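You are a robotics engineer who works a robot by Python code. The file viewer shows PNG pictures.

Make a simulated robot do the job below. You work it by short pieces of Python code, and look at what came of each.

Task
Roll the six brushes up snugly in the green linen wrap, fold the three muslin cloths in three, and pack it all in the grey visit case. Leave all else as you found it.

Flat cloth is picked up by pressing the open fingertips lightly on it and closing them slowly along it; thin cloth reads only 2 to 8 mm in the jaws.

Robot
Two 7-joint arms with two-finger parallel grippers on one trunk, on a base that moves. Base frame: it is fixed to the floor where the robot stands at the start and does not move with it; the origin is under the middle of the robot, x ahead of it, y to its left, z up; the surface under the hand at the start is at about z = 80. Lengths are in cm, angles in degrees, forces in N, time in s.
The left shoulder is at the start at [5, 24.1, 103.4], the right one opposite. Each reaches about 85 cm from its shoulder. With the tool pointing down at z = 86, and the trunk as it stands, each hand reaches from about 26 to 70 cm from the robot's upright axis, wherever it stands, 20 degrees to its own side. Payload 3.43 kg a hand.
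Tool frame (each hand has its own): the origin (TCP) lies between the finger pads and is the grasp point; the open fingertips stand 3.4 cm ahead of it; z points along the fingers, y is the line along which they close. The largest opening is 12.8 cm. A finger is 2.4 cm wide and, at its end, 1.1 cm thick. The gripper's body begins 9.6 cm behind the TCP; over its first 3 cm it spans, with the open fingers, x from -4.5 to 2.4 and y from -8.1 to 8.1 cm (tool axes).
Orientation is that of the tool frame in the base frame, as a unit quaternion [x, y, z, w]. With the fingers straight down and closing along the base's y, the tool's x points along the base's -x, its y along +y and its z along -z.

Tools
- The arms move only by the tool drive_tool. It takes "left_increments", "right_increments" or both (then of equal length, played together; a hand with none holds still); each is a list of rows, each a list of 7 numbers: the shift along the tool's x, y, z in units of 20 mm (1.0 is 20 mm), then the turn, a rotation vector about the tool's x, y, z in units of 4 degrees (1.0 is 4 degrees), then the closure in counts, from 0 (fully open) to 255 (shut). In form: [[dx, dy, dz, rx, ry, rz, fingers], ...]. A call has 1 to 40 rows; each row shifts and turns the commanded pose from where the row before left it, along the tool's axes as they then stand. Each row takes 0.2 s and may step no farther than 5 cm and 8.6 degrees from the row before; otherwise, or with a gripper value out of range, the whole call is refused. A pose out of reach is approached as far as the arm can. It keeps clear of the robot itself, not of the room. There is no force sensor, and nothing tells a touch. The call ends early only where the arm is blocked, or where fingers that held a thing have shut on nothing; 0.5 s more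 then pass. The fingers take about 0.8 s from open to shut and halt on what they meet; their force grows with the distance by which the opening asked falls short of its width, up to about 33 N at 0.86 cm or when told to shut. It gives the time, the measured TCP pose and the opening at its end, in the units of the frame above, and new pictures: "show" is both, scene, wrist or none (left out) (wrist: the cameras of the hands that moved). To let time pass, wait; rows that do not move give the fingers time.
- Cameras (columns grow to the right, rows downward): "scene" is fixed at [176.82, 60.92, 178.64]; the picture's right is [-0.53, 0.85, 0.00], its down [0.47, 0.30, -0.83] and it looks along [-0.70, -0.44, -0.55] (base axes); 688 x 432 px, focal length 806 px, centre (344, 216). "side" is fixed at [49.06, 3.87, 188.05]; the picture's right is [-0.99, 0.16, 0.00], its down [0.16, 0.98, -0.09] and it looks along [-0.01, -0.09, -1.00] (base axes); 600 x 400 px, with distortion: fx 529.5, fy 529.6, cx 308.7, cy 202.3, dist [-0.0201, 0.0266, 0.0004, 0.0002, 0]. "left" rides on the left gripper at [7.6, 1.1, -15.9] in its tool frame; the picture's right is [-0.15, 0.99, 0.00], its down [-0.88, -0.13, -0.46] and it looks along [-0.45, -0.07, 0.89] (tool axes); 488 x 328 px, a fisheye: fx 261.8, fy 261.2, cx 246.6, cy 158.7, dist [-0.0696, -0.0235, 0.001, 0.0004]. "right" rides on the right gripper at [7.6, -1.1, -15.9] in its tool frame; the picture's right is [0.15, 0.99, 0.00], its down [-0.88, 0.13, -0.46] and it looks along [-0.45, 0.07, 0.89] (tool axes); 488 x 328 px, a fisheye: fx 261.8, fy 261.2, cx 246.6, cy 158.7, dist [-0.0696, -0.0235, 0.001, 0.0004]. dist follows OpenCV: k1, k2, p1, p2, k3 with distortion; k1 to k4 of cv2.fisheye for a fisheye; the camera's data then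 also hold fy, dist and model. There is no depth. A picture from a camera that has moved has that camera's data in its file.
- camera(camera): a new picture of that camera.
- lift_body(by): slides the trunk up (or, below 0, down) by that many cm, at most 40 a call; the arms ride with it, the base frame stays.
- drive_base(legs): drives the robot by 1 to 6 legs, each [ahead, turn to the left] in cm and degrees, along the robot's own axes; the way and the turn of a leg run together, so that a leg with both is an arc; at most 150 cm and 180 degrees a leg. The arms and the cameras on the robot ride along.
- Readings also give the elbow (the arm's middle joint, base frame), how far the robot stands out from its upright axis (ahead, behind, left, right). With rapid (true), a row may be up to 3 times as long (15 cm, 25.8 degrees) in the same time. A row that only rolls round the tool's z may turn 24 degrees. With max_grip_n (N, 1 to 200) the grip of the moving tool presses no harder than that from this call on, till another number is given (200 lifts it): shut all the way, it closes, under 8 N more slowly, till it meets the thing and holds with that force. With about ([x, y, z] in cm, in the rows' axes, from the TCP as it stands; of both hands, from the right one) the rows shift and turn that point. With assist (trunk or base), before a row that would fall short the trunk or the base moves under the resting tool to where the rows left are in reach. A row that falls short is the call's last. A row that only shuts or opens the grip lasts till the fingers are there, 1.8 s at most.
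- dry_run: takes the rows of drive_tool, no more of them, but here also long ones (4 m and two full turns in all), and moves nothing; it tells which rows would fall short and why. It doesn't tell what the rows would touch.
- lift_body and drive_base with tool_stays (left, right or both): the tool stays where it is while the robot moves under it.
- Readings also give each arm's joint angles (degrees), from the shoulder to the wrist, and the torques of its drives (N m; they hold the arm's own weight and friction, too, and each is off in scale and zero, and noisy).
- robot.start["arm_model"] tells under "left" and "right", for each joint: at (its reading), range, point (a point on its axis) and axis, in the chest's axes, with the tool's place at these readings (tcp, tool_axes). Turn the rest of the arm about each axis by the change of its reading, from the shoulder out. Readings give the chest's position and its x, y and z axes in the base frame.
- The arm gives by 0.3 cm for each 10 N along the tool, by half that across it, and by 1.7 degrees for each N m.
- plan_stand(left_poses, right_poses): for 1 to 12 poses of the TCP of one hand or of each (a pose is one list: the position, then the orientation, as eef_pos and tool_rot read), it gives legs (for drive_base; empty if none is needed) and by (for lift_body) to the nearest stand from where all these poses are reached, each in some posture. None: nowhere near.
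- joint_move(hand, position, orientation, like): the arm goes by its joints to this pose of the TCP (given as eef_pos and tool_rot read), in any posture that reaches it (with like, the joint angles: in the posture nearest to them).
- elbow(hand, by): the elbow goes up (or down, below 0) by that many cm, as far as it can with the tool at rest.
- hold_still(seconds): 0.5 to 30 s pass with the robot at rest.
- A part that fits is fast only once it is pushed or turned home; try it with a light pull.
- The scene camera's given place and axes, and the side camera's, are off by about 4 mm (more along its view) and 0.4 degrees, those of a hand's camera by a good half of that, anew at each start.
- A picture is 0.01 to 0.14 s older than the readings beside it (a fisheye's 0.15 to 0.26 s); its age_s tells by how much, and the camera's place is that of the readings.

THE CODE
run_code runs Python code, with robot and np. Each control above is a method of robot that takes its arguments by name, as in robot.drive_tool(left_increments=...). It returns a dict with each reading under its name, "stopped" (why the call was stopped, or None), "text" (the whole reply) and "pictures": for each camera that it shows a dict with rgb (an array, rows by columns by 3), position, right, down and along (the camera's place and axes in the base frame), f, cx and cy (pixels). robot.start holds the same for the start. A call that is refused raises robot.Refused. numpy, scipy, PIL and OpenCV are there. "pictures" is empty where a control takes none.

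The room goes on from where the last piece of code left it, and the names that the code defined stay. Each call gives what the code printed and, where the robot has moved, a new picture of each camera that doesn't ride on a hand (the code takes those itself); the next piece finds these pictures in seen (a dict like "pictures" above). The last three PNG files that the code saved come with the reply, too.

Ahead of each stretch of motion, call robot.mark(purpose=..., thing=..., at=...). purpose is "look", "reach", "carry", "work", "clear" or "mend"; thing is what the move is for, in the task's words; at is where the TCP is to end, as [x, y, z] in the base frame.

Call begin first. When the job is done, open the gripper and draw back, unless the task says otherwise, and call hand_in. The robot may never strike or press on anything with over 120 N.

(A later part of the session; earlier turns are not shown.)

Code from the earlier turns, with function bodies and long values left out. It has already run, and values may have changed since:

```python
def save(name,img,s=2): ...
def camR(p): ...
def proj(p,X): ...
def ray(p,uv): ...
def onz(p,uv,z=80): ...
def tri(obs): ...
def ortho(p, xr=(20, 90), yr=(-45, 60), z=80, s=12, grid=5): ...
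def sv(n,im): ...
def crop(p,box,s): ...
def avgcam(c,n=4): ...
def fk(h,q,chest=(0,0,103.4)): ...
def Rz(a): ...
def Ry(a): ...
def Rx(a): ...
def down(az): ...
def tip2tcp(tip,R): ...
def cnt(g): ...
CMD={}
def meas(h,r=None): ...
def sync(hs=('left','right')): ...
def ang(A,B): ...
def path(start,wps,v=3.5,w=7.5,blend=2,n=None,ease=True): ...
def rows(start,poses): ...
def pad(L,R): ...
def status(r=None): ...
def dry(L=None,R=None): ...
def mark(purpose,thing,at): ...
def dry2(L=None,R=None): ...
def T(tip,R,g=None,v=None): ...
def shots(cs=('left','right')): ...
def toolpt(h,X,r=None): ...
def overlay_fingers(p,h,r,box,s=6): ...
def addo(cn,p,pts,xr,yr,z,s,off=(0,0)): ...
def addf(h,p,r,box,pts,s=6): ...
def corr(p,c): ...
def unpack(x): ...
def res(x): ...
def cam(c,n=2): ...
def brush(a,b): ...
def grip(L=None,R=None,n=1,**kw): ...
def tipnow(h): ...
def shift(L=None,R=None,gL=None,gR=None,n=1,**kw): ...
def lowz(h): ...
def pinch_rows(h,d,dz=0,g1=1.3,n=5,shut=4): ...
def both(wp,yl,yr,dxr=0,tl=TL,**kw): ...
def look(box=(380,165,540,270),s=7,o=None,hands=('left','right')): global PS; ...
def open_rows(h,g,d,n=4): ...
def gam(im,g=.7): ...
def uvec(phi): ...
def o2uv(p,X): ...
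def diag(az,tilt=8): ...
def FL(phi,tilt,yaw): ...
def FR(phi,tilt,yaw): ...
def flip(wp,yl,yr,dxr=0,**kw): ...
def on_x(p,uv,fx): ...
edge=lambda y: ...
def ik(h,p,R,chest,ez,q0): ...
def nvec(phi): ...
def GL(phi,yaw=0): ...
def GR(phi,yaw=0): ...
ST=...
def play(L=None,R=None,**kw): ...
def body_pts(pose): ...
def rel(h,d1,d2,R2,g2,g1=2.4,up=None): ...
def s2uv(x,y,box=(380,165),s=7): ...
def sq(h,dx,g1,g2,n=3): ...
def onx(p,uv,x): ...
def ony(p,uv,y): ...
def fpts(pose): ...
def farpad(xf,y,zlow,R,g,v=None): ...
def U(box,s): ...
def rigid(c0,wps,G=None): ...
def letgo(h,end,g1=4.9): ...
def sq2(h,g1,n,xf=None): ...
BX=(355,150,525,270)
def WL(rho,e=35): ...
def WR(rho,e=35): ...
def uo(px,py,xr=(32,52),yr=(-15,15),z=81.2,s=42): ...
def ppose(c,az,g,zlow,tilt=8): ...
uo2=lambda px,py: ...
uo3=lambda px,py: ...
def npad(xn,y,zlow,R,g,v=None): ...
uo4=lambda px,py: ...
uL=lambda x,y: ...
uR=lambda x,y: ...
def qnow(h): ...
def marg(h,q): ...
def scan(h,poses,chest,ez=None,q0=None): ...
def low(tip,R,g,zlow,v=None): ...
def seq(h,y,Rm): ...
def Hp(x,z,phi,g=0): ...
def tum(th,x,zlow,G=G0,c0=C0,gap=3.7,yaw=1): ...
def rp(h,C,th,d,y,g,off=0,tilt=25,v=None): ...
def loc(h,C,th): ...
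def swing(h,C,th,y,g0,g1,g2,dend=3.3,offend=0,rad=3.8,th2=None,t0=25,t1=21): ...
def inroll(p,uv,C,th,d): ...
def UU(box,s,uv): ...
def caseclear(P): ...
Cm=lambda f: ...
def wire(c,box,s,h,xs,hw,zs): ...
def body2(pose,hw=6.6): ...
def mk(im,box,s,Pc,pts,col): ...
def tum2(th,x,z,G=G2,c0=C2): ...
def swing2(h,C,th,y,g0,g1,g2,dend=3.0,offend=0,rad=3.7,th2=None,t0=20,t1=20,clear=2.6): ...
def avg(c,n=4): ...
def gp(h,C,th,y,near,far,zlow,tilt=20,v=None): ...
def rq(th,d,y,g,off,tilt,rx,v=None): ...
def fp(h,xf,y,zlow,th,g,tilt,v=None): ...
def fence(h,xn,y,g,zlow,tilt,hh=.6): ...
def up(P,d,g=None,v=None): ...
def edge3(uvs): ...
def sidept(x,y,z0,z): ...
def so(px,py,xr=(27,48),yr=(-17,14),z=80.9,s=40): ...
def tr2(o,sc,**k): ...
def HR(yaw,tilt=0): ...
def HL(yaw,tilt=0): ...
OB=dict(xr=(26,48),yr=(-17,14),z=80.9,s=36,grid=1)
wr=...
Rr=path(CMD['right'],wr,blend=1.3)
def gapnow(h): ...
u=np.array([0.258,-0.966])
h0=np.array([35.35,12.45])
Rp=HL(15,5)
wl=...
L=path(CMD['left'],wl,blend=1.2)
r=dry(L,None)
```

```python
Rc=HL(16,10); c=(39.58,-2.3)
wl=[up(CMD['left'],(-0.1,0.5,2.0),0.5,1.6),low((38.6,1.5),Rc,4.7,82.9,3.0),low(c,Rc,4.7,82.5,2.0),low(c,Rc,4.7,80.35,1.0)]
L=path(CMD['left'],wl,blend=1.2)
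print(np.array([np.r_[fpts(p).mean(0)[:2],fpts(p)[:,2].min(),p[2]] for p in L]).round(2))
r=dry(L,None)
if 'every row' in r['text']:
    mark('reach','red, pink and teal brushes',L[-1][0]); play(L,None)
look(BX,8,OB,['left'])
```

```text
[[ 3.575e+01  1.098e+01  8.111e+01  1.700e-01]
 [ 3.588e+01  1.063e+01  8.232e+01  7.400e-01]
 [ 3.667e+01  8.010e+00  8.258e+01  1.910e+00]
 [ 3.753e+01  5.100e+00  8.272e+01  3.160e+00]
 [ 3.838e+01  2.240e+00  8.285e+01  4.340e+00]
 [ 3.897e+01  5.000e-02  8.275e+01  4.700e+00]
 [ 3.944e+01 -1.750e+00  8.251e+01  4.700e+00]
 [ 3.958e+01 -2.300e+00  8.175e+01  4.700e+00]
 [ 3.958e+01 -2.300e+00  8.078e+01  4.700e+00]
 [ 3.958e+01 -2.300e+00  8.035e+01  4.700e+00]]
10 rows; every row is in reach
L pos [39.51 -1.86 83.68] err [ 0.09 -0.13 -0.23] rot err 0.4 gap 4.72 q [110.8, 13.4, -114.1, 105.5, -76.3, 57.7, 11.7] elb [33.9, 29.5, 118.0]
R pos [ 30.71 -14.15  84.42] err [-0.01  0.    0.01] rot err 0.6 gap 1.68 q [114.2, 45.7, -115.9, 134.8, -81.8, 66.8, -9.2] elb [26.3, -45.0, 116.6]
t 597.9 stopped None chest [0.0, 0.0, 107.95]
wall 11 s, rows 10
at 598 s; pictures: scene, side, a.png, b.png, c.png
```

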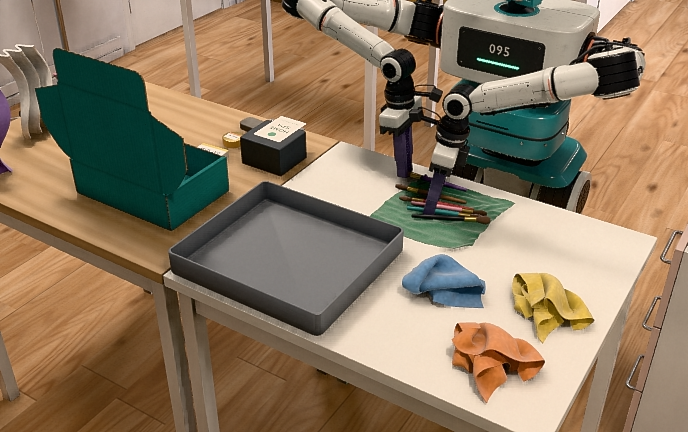

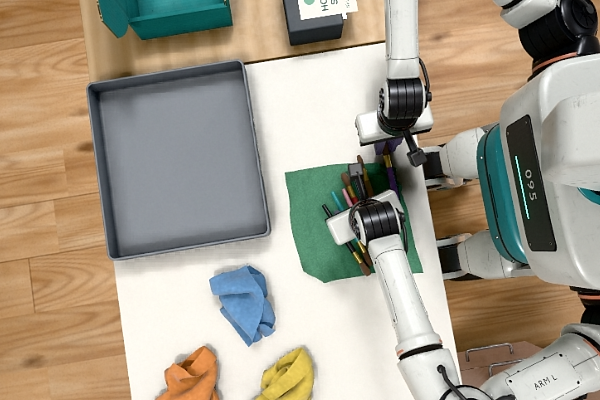

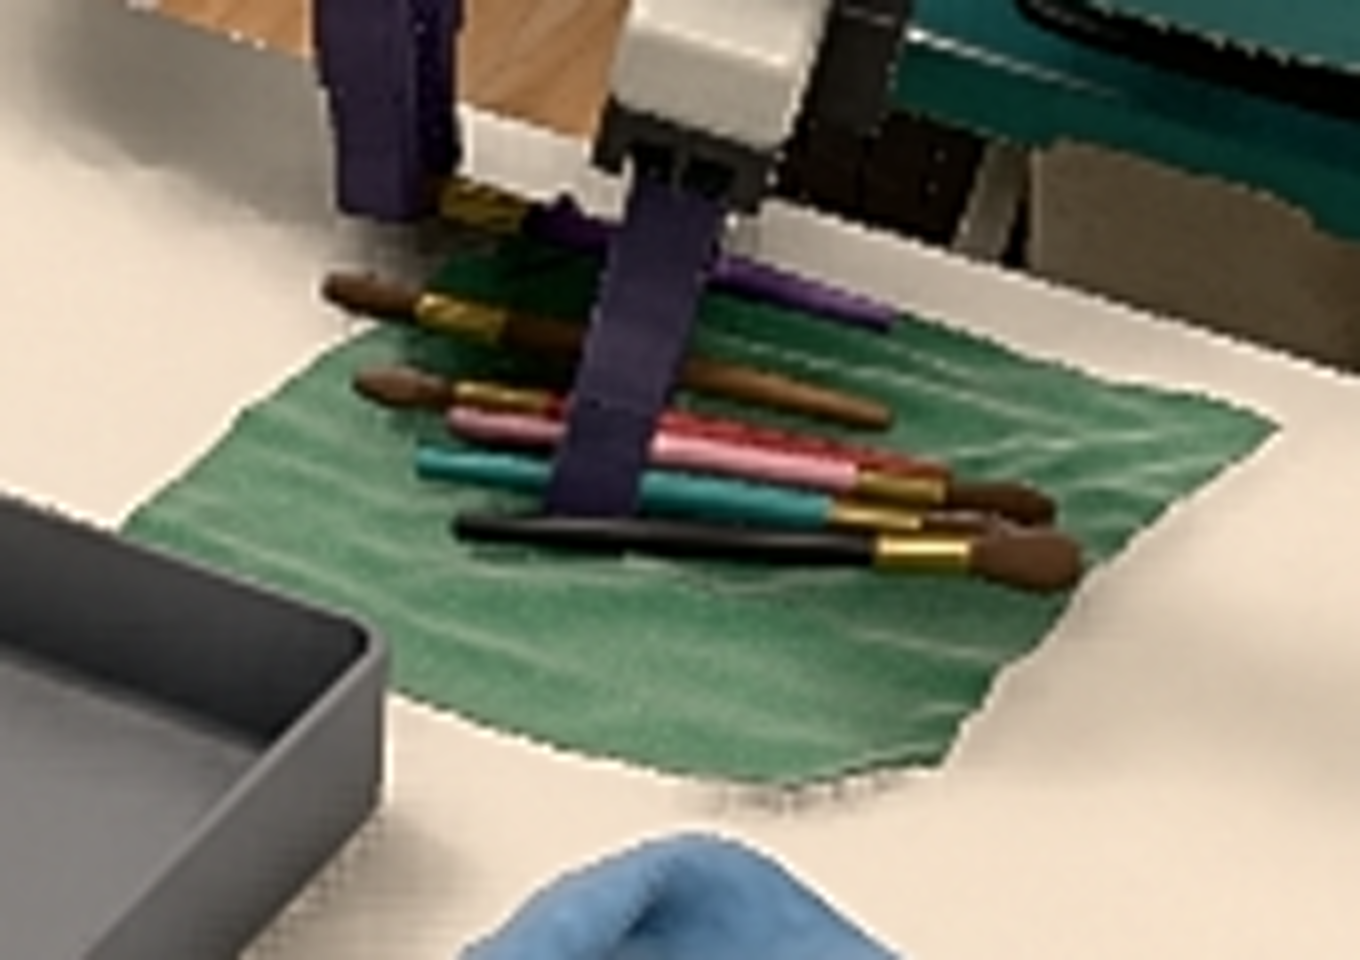

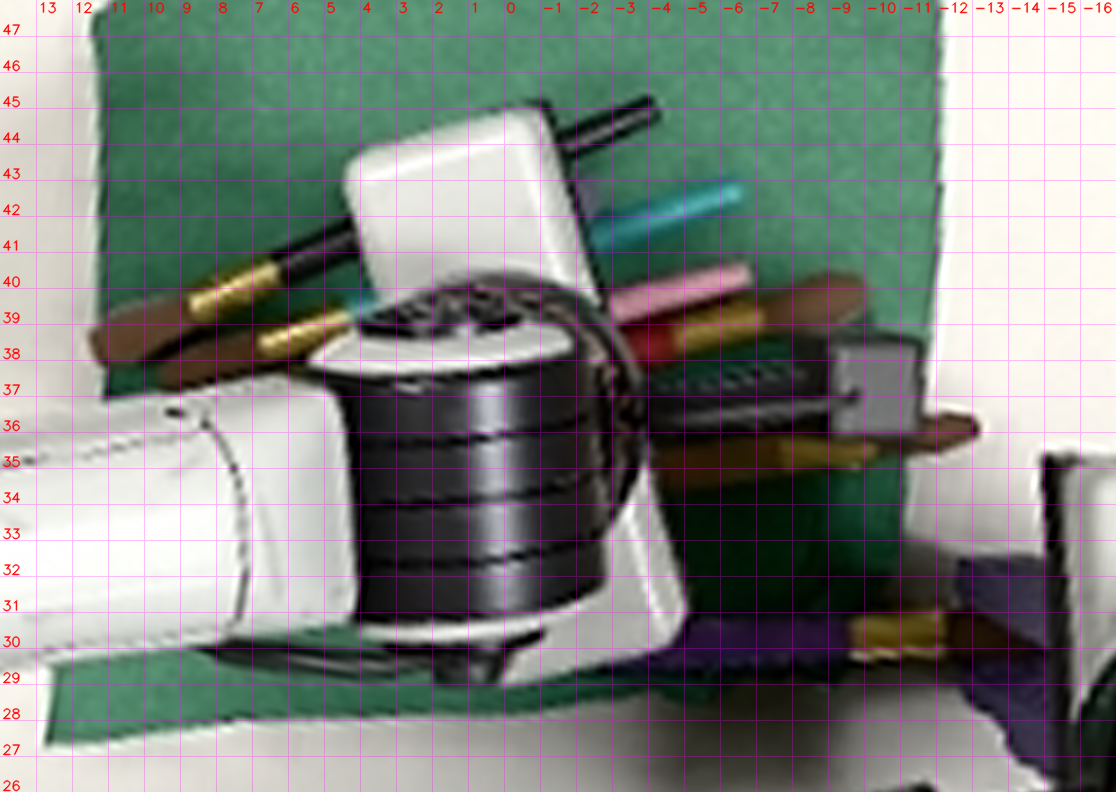

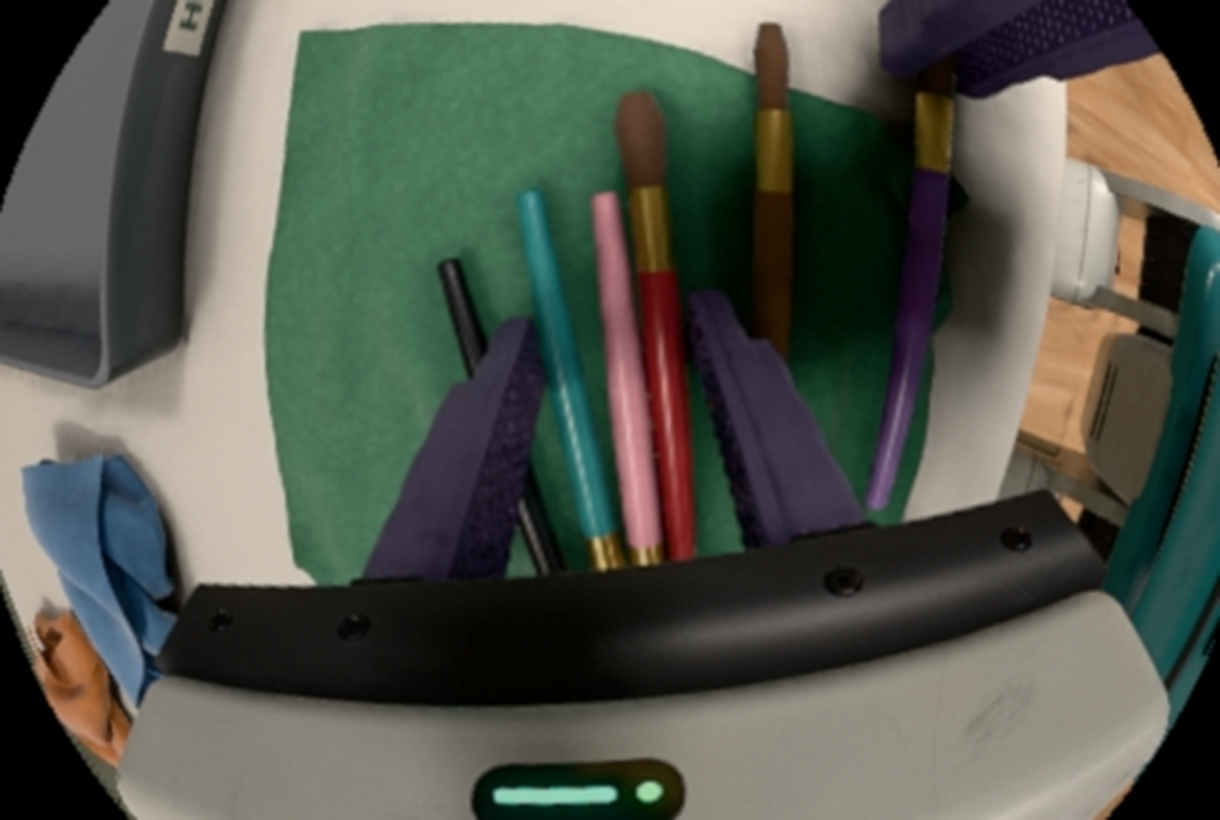

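```python
mark('work','red, pink and teal brushes',CMD['left'][0])
P=up(CMD['left'],(-0.1,0,0.15),2.7)
play([up(CMD['left'],(0,0,0.15),4.0),P,P,P],None,max_grip_n=10)
look(BX,8,None,['left'])
```

```text
L pos [39.39 -1.92 83.81] err [ 0.07 -0.19 -0.25] rot err 0.3 gap 3.67 q [111.0, 13.4, -113.9, 105.7, -76.2, 57.8, 11.9] elb [33.8, 29.5, 118.1]
R pos [ 30.72 -14.15  84.42] err [0.   0.   0.01] rot err 0.6 gap 1.68 q [114.3, 45.7, -115.9, 134.8, -81.8, 66.8, -9.2] elb [26.3, -45.0, 116.6]
t 599.1 stopped None chest [0.0, 0.0, 107.95]
wall 13 s, rows 4
at 600 s; pictures: scene, side, a.png, c.png
```

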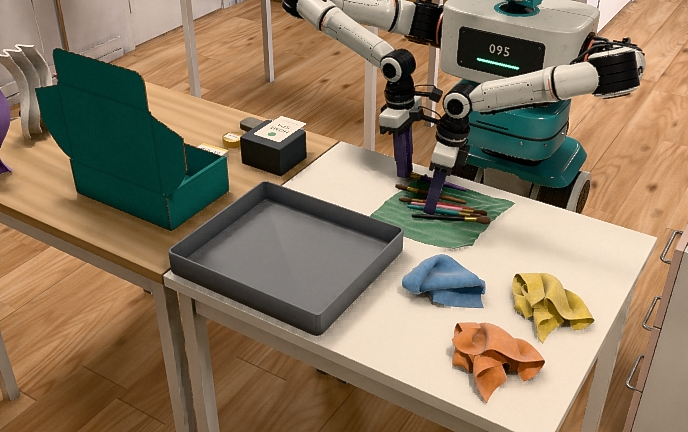

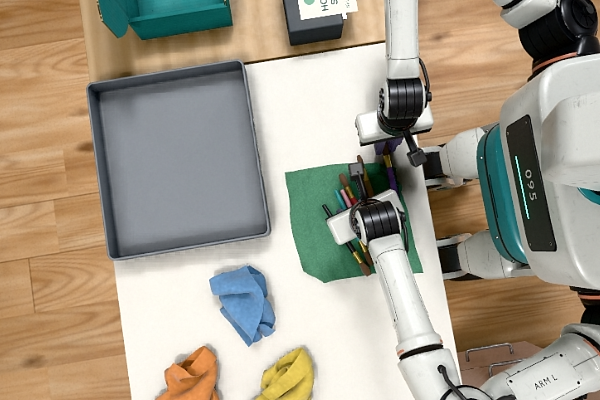

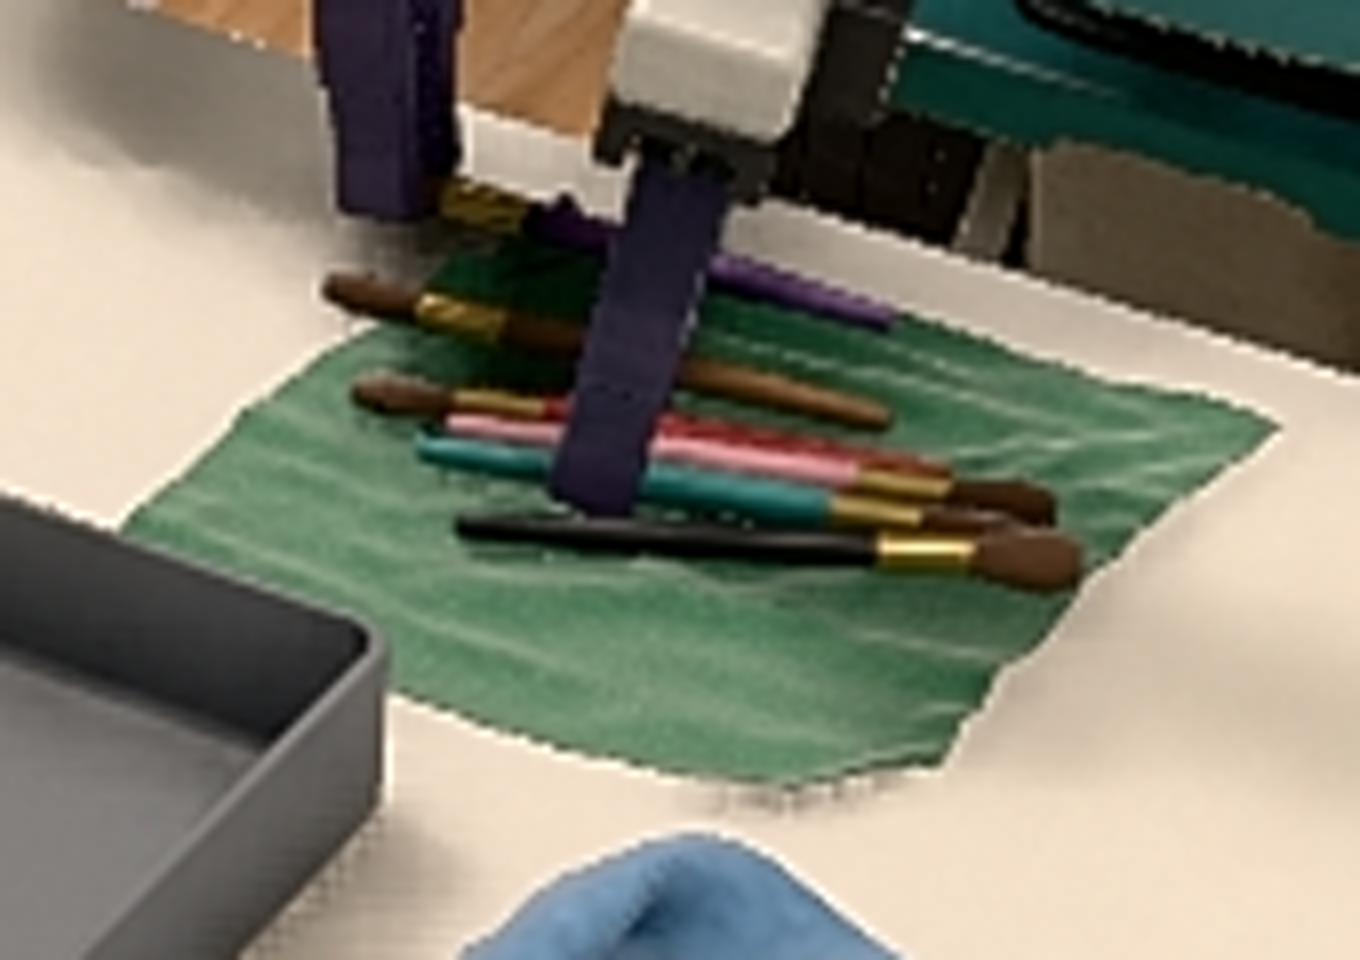

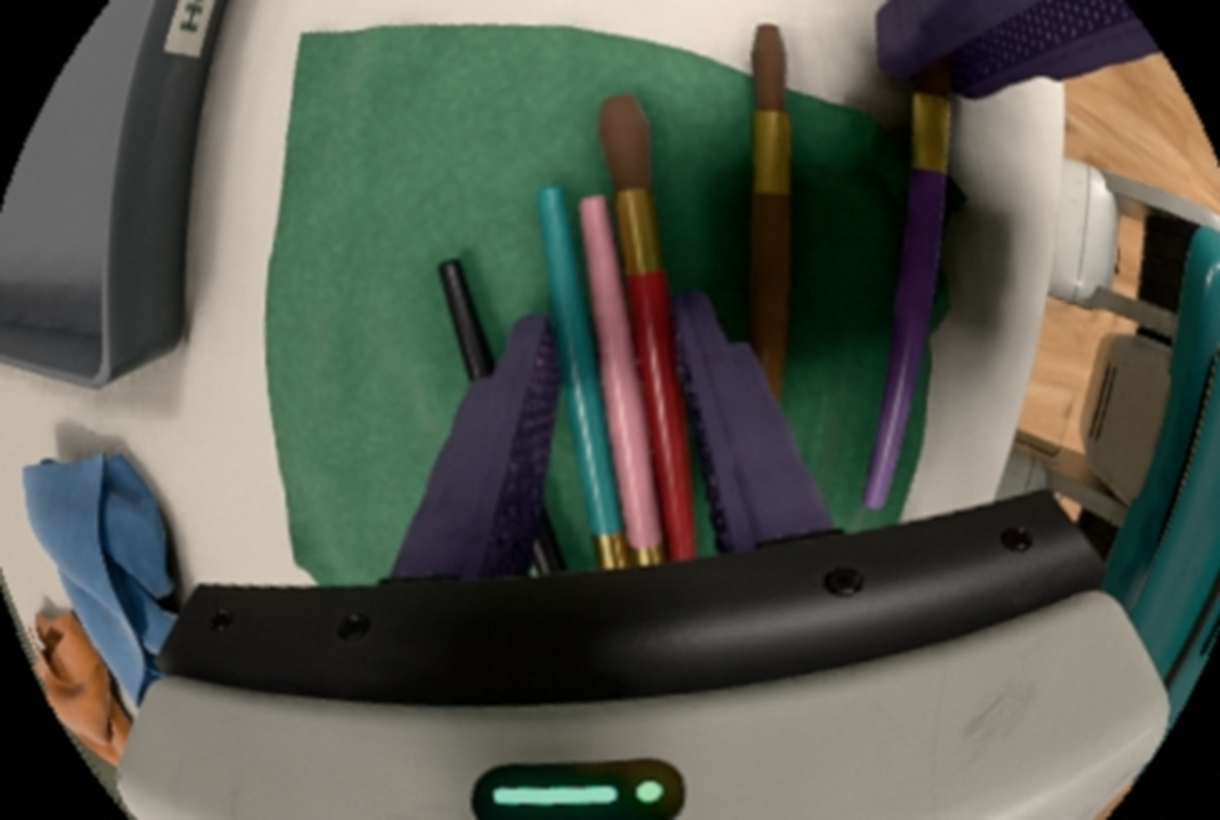

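```python
wl=[low((38.7,-2.2),HL(0,10),2.7,80.6,0.5)]
L=path(CMD['left'],wl,w=2.5,blend=1.5)
r=dry(L,None)
if 'every row' in r['text']:
    mark('carry','red, pink and teal brushes',L[-1][0]); play(L,None)
look(BX,8,OB,['left'])
```

```text
8 rows; every row is in reach
L pos [38.77 -1.73 83.95] err [ 0.07 -0.12 -0.21] rot err 0.3 gap 3.65 q [108.8, 15.0, -111.5, 105.4, -75.0, 60.1, -5.6] elb [34.0, 30.3, 117.0]
R pos [ 30.72 -14.15  84.42] err [0.   0.   0.01] rot err 0.6 gap 1.68 q [114.3, 45.7, -115.9, 134.8, -81.8, 66.8, -9.2] elb [26.3, -45.0, 116.6]
t 603.7 stopped None chest [0.0, 0.0, 107.94]
wall 16 s, rows 8
at 604 s; pictures: scene, side, a.png, b.png, c.png
```

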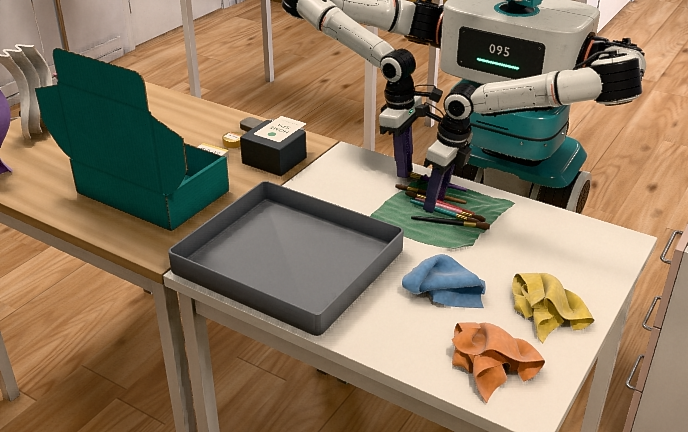

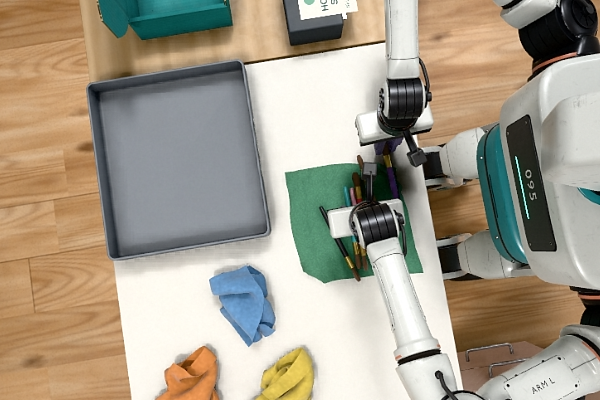

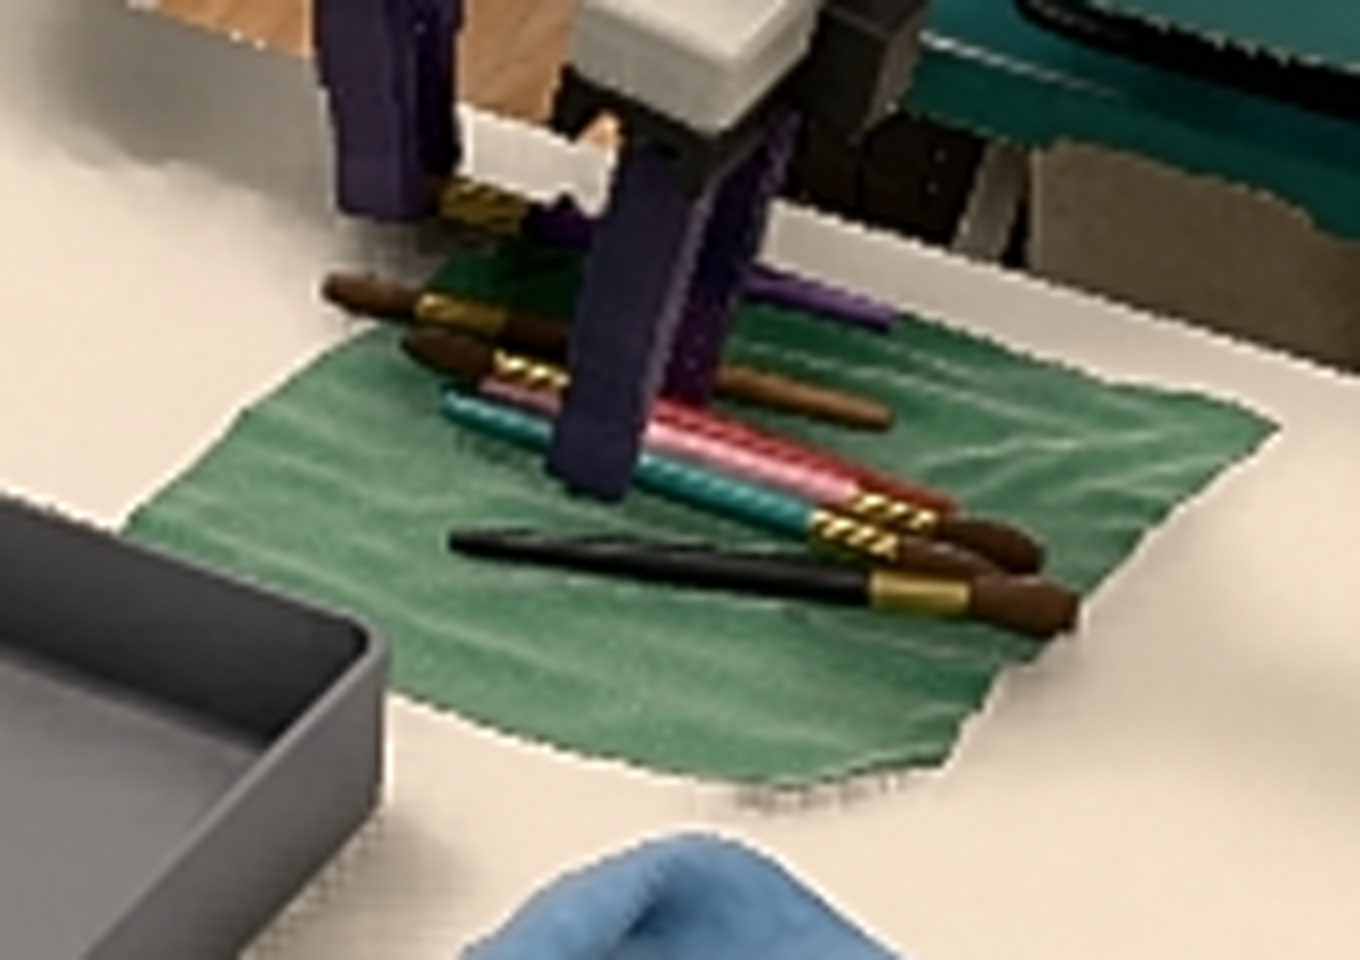

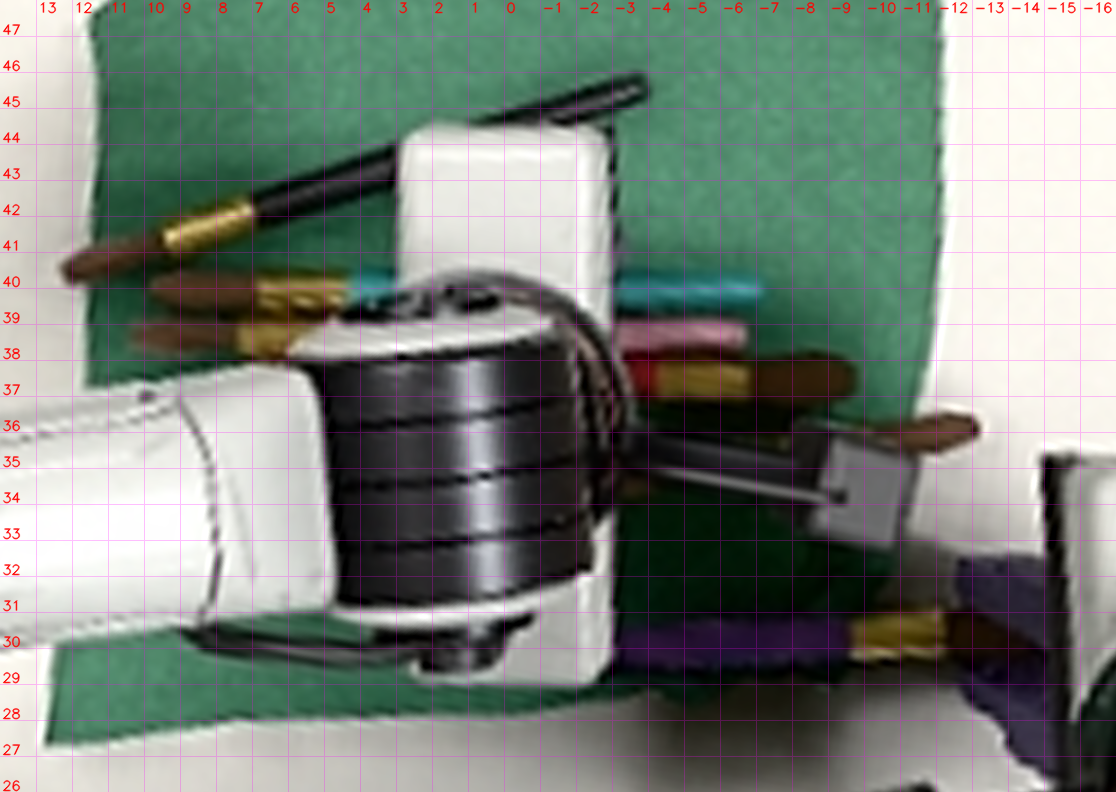

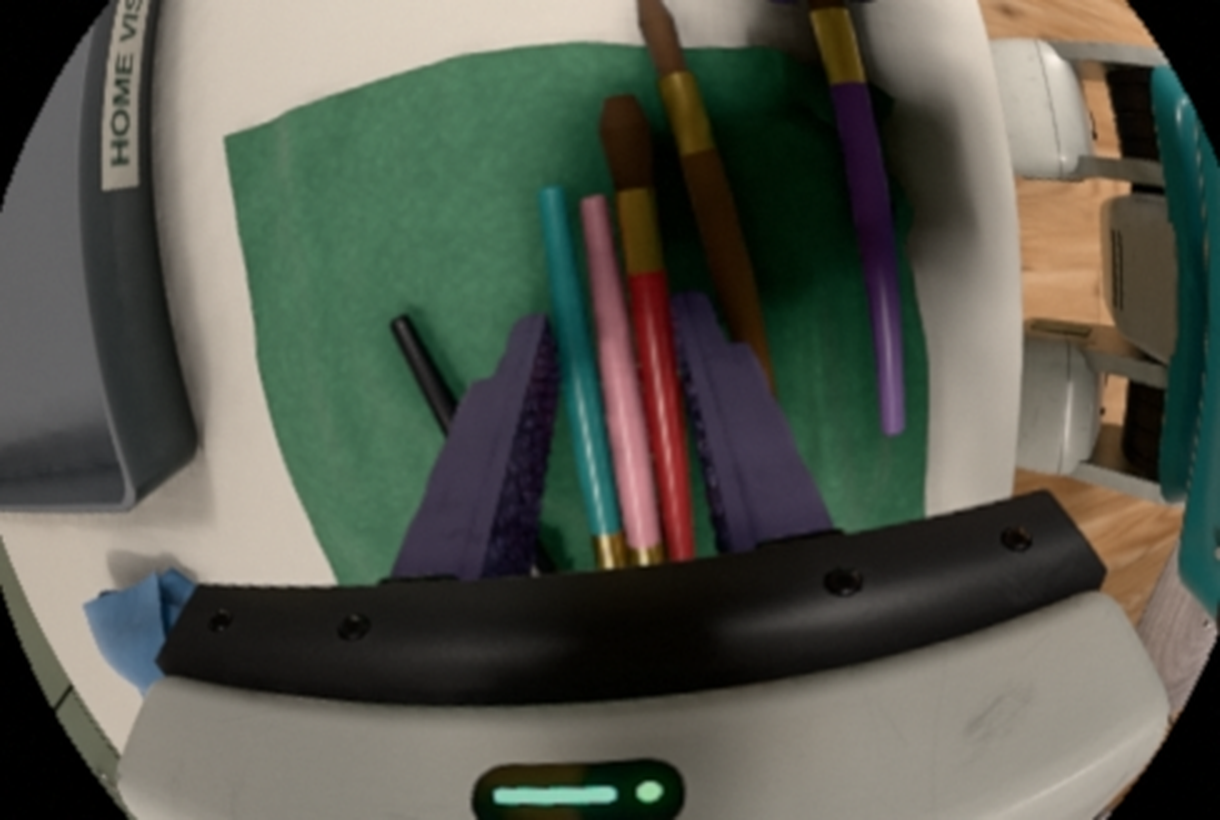

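```python
mark('carry','red, pink and teal brushes',CMD['left'][0]+[0,-.35,-.1])
P=low((38.7,-2.55),HL(0,10),2.7,80.52)
play([P],None,quiet=True)
mark('clear','red, pink and teal brushes',P[0])
play([(P[0],P[1],4.5)],None,quiet=True,max_grip_n=200)
Rb=HL(17.5,6); cb=(40.54,11.95)
wl=[up(CMD['left'],(0,0.3,2.8),4.5,1.8),low((40.3,9.5),Rb,2.0,83.2,3.0),low(cb,Rb,2.0,82.6,2.0)]
L=path(CMD['left'],wl,blend=1.3)
wr=[up(CMD['right'],(0.3,0,1.9),v=1.2),low((38.5,-9.5),HR(0.5,6),0,82.8,2.0),low((40.05,-8.8),HR(0.3,6),0,82.5,1.2)]
Rr=[CMD['right']]*2+path(CMD['right'],wr,blend=1.3)
print(len(L),len(Rr))
r=dry(L,Rr)
if 'every row' in r['text']:
    mark('carry','purple brush',Rr[-1][0]); play(L,Rr)
look(BX,8,OB,['left','right'])
```

```text
8 11
11 rows; every row is in reach
L pos [40.49 12.18 85.94] err [ 0.06 -0.11 -0.17] rot err 0.4 gap 2.14 q [116.8, 35.7, -118.5, 114.8, -74.2, 65.0, -1.4] elb [28.8, 40.8, 118.8]
R pos [40.07 -9.13 85.96] err [ 0.02  0.03 -0.05] rot err 0.6 gap 1.68 q [111.2, 32.4, -111.7, 112.0, -74.4, 68.5, -16.8] elb [30.6, -39.2, 117.0]
t 608.3 stopped None chest [0.01, 0.01, 107.89]
wall 19 s, rows 11
at 608 s; pictures: scene, side, a.png, b.png, c.png
```

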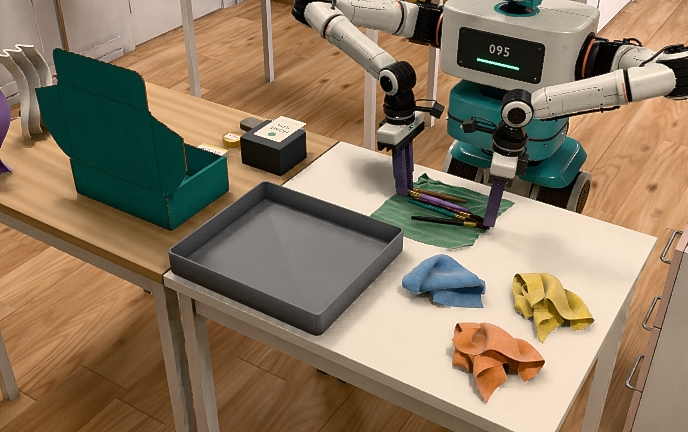

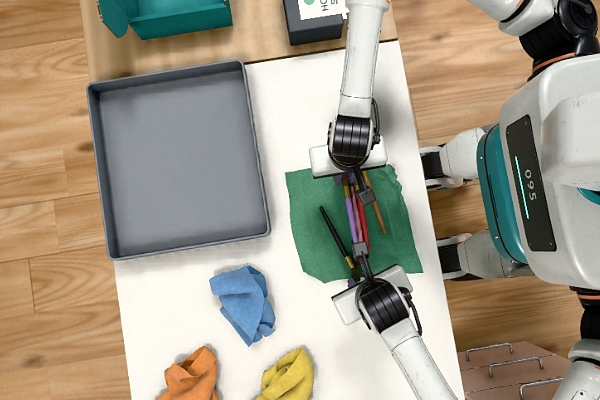

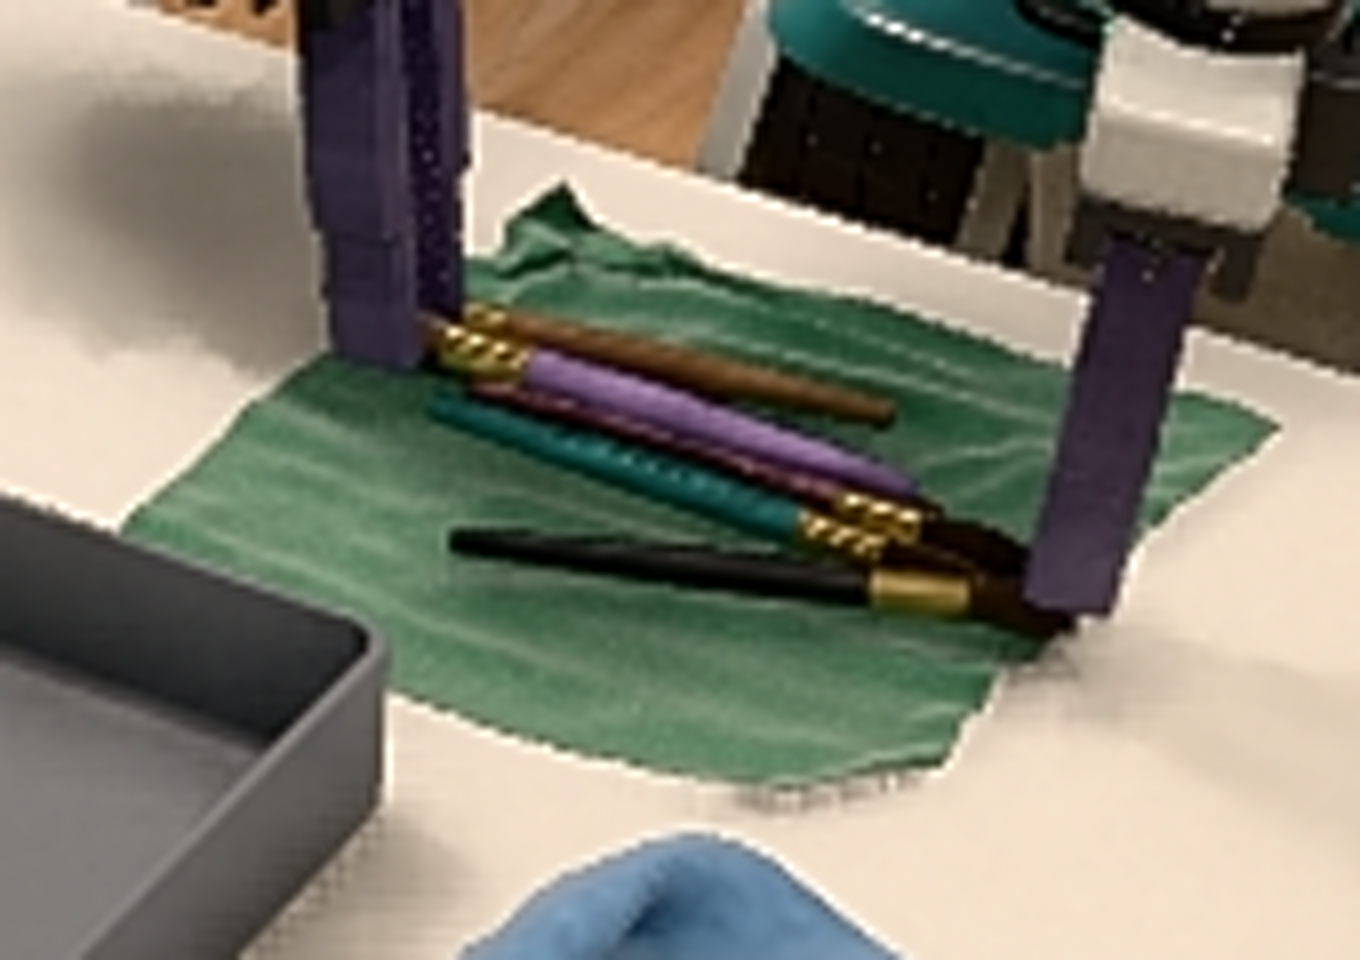

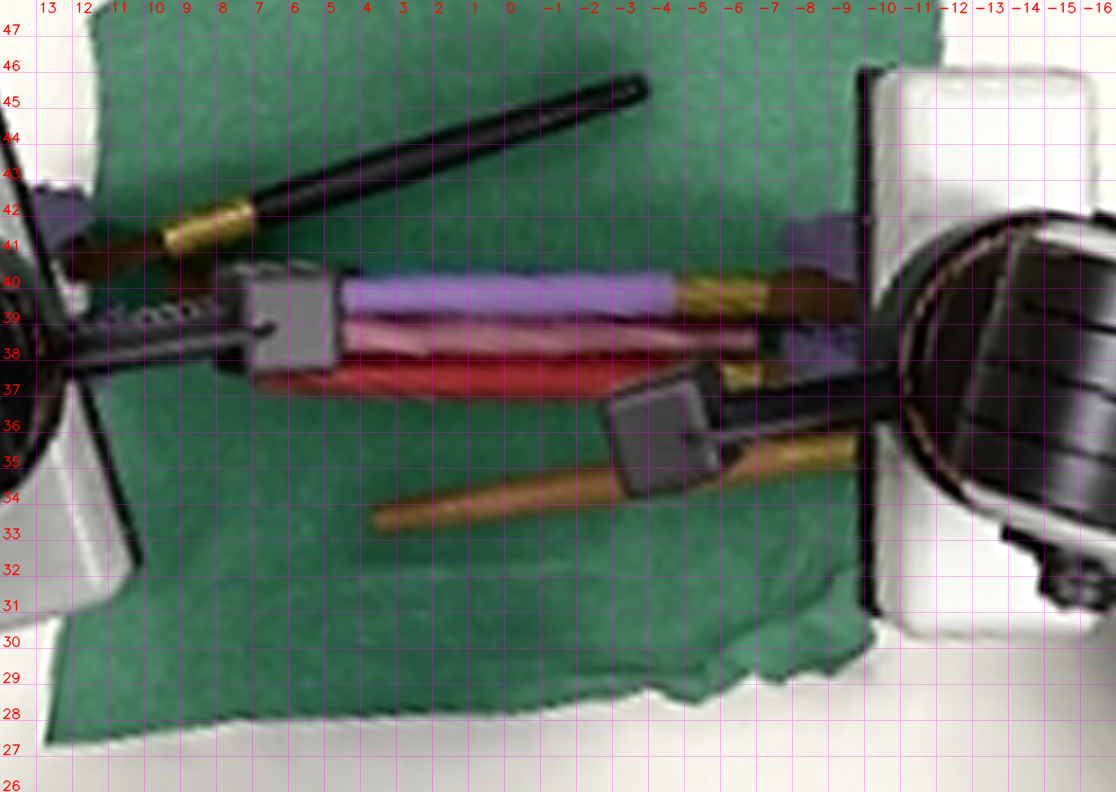

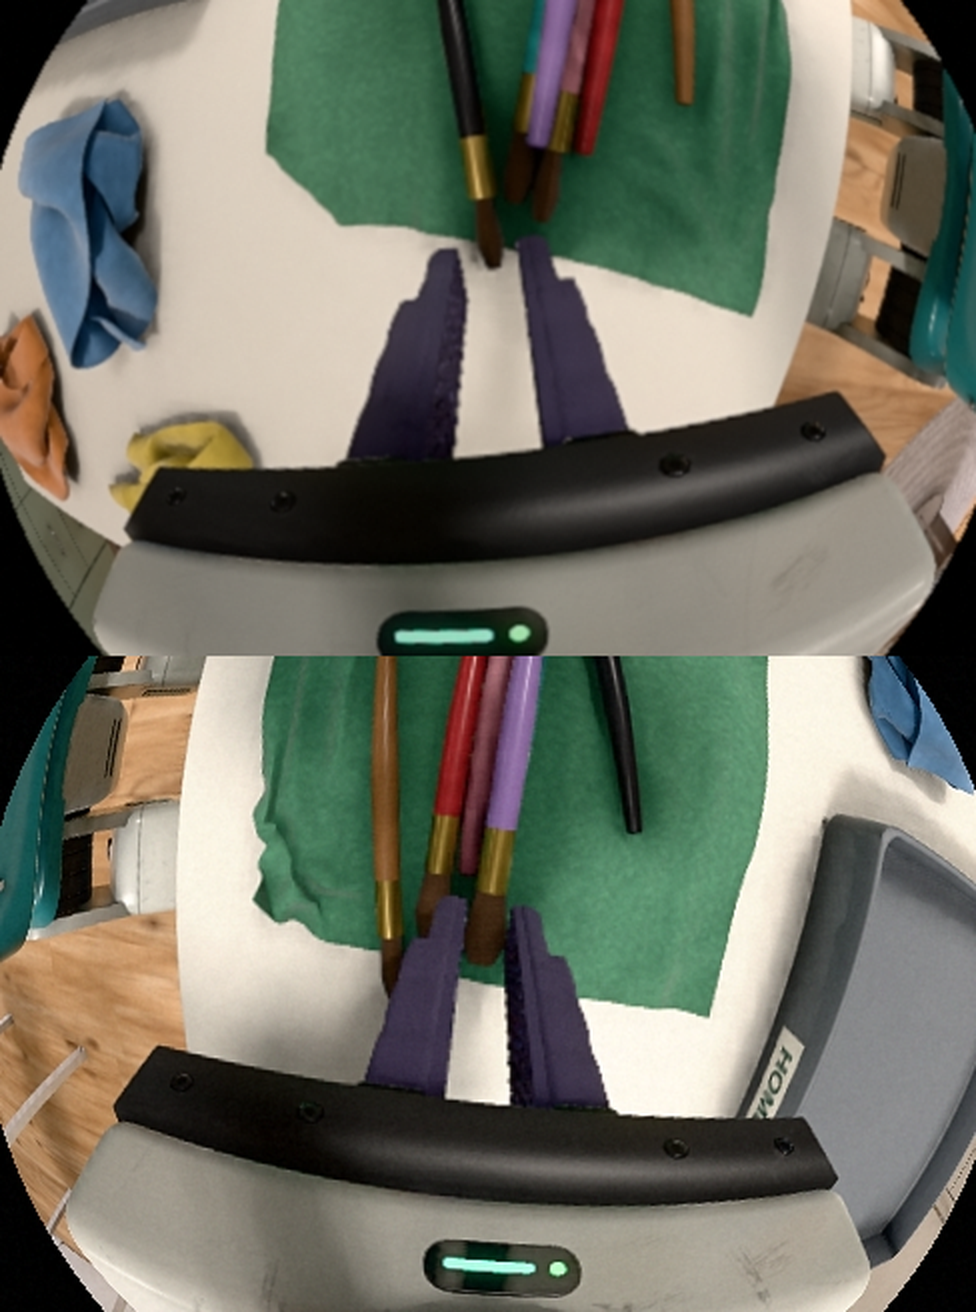

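```python
L=path(CMD['left'],[low(cb,Rb,2.0,80.42,0.9)],blend=1)
Rr=path(CMD['right'],[low((40.03,-8.8),HR(0.3,6),0,81.6,0.5)],blend=1,n=len(L))
mark('carry','purple brush',Rr[-1][0]); play(L,Rr,quiet=True)
mark('reach','black brush',L[-1][0]); grip(0.0,2.5)
look(BX,8,None,['left','right'])
```

```text
L pos [40.52 12.17 83.73] err [ 0.09 -0.12 -0.2 ] rot err 0.4 gap 1.05 q [114.3, 35.2, -119.8, 114.8, -77.2, 62.8, -0.4] elb [29.4, 40.6, 117.8]
R pos [40.07 -9.11 85.11] err [0.04 0.05 0.  ] rot err 0.8 gap 2.48 q [110.2, 31.9, -112.2, 111.6, -75.1, 68.1, -16.7] elb [30.9, -38.9, 116.6]
t 610.7 stopped None chest [0.0, 0.0, 107.89]
wall 12 s, rows 1
at 611 s; pictures: scene, side, a.png, c.png
```

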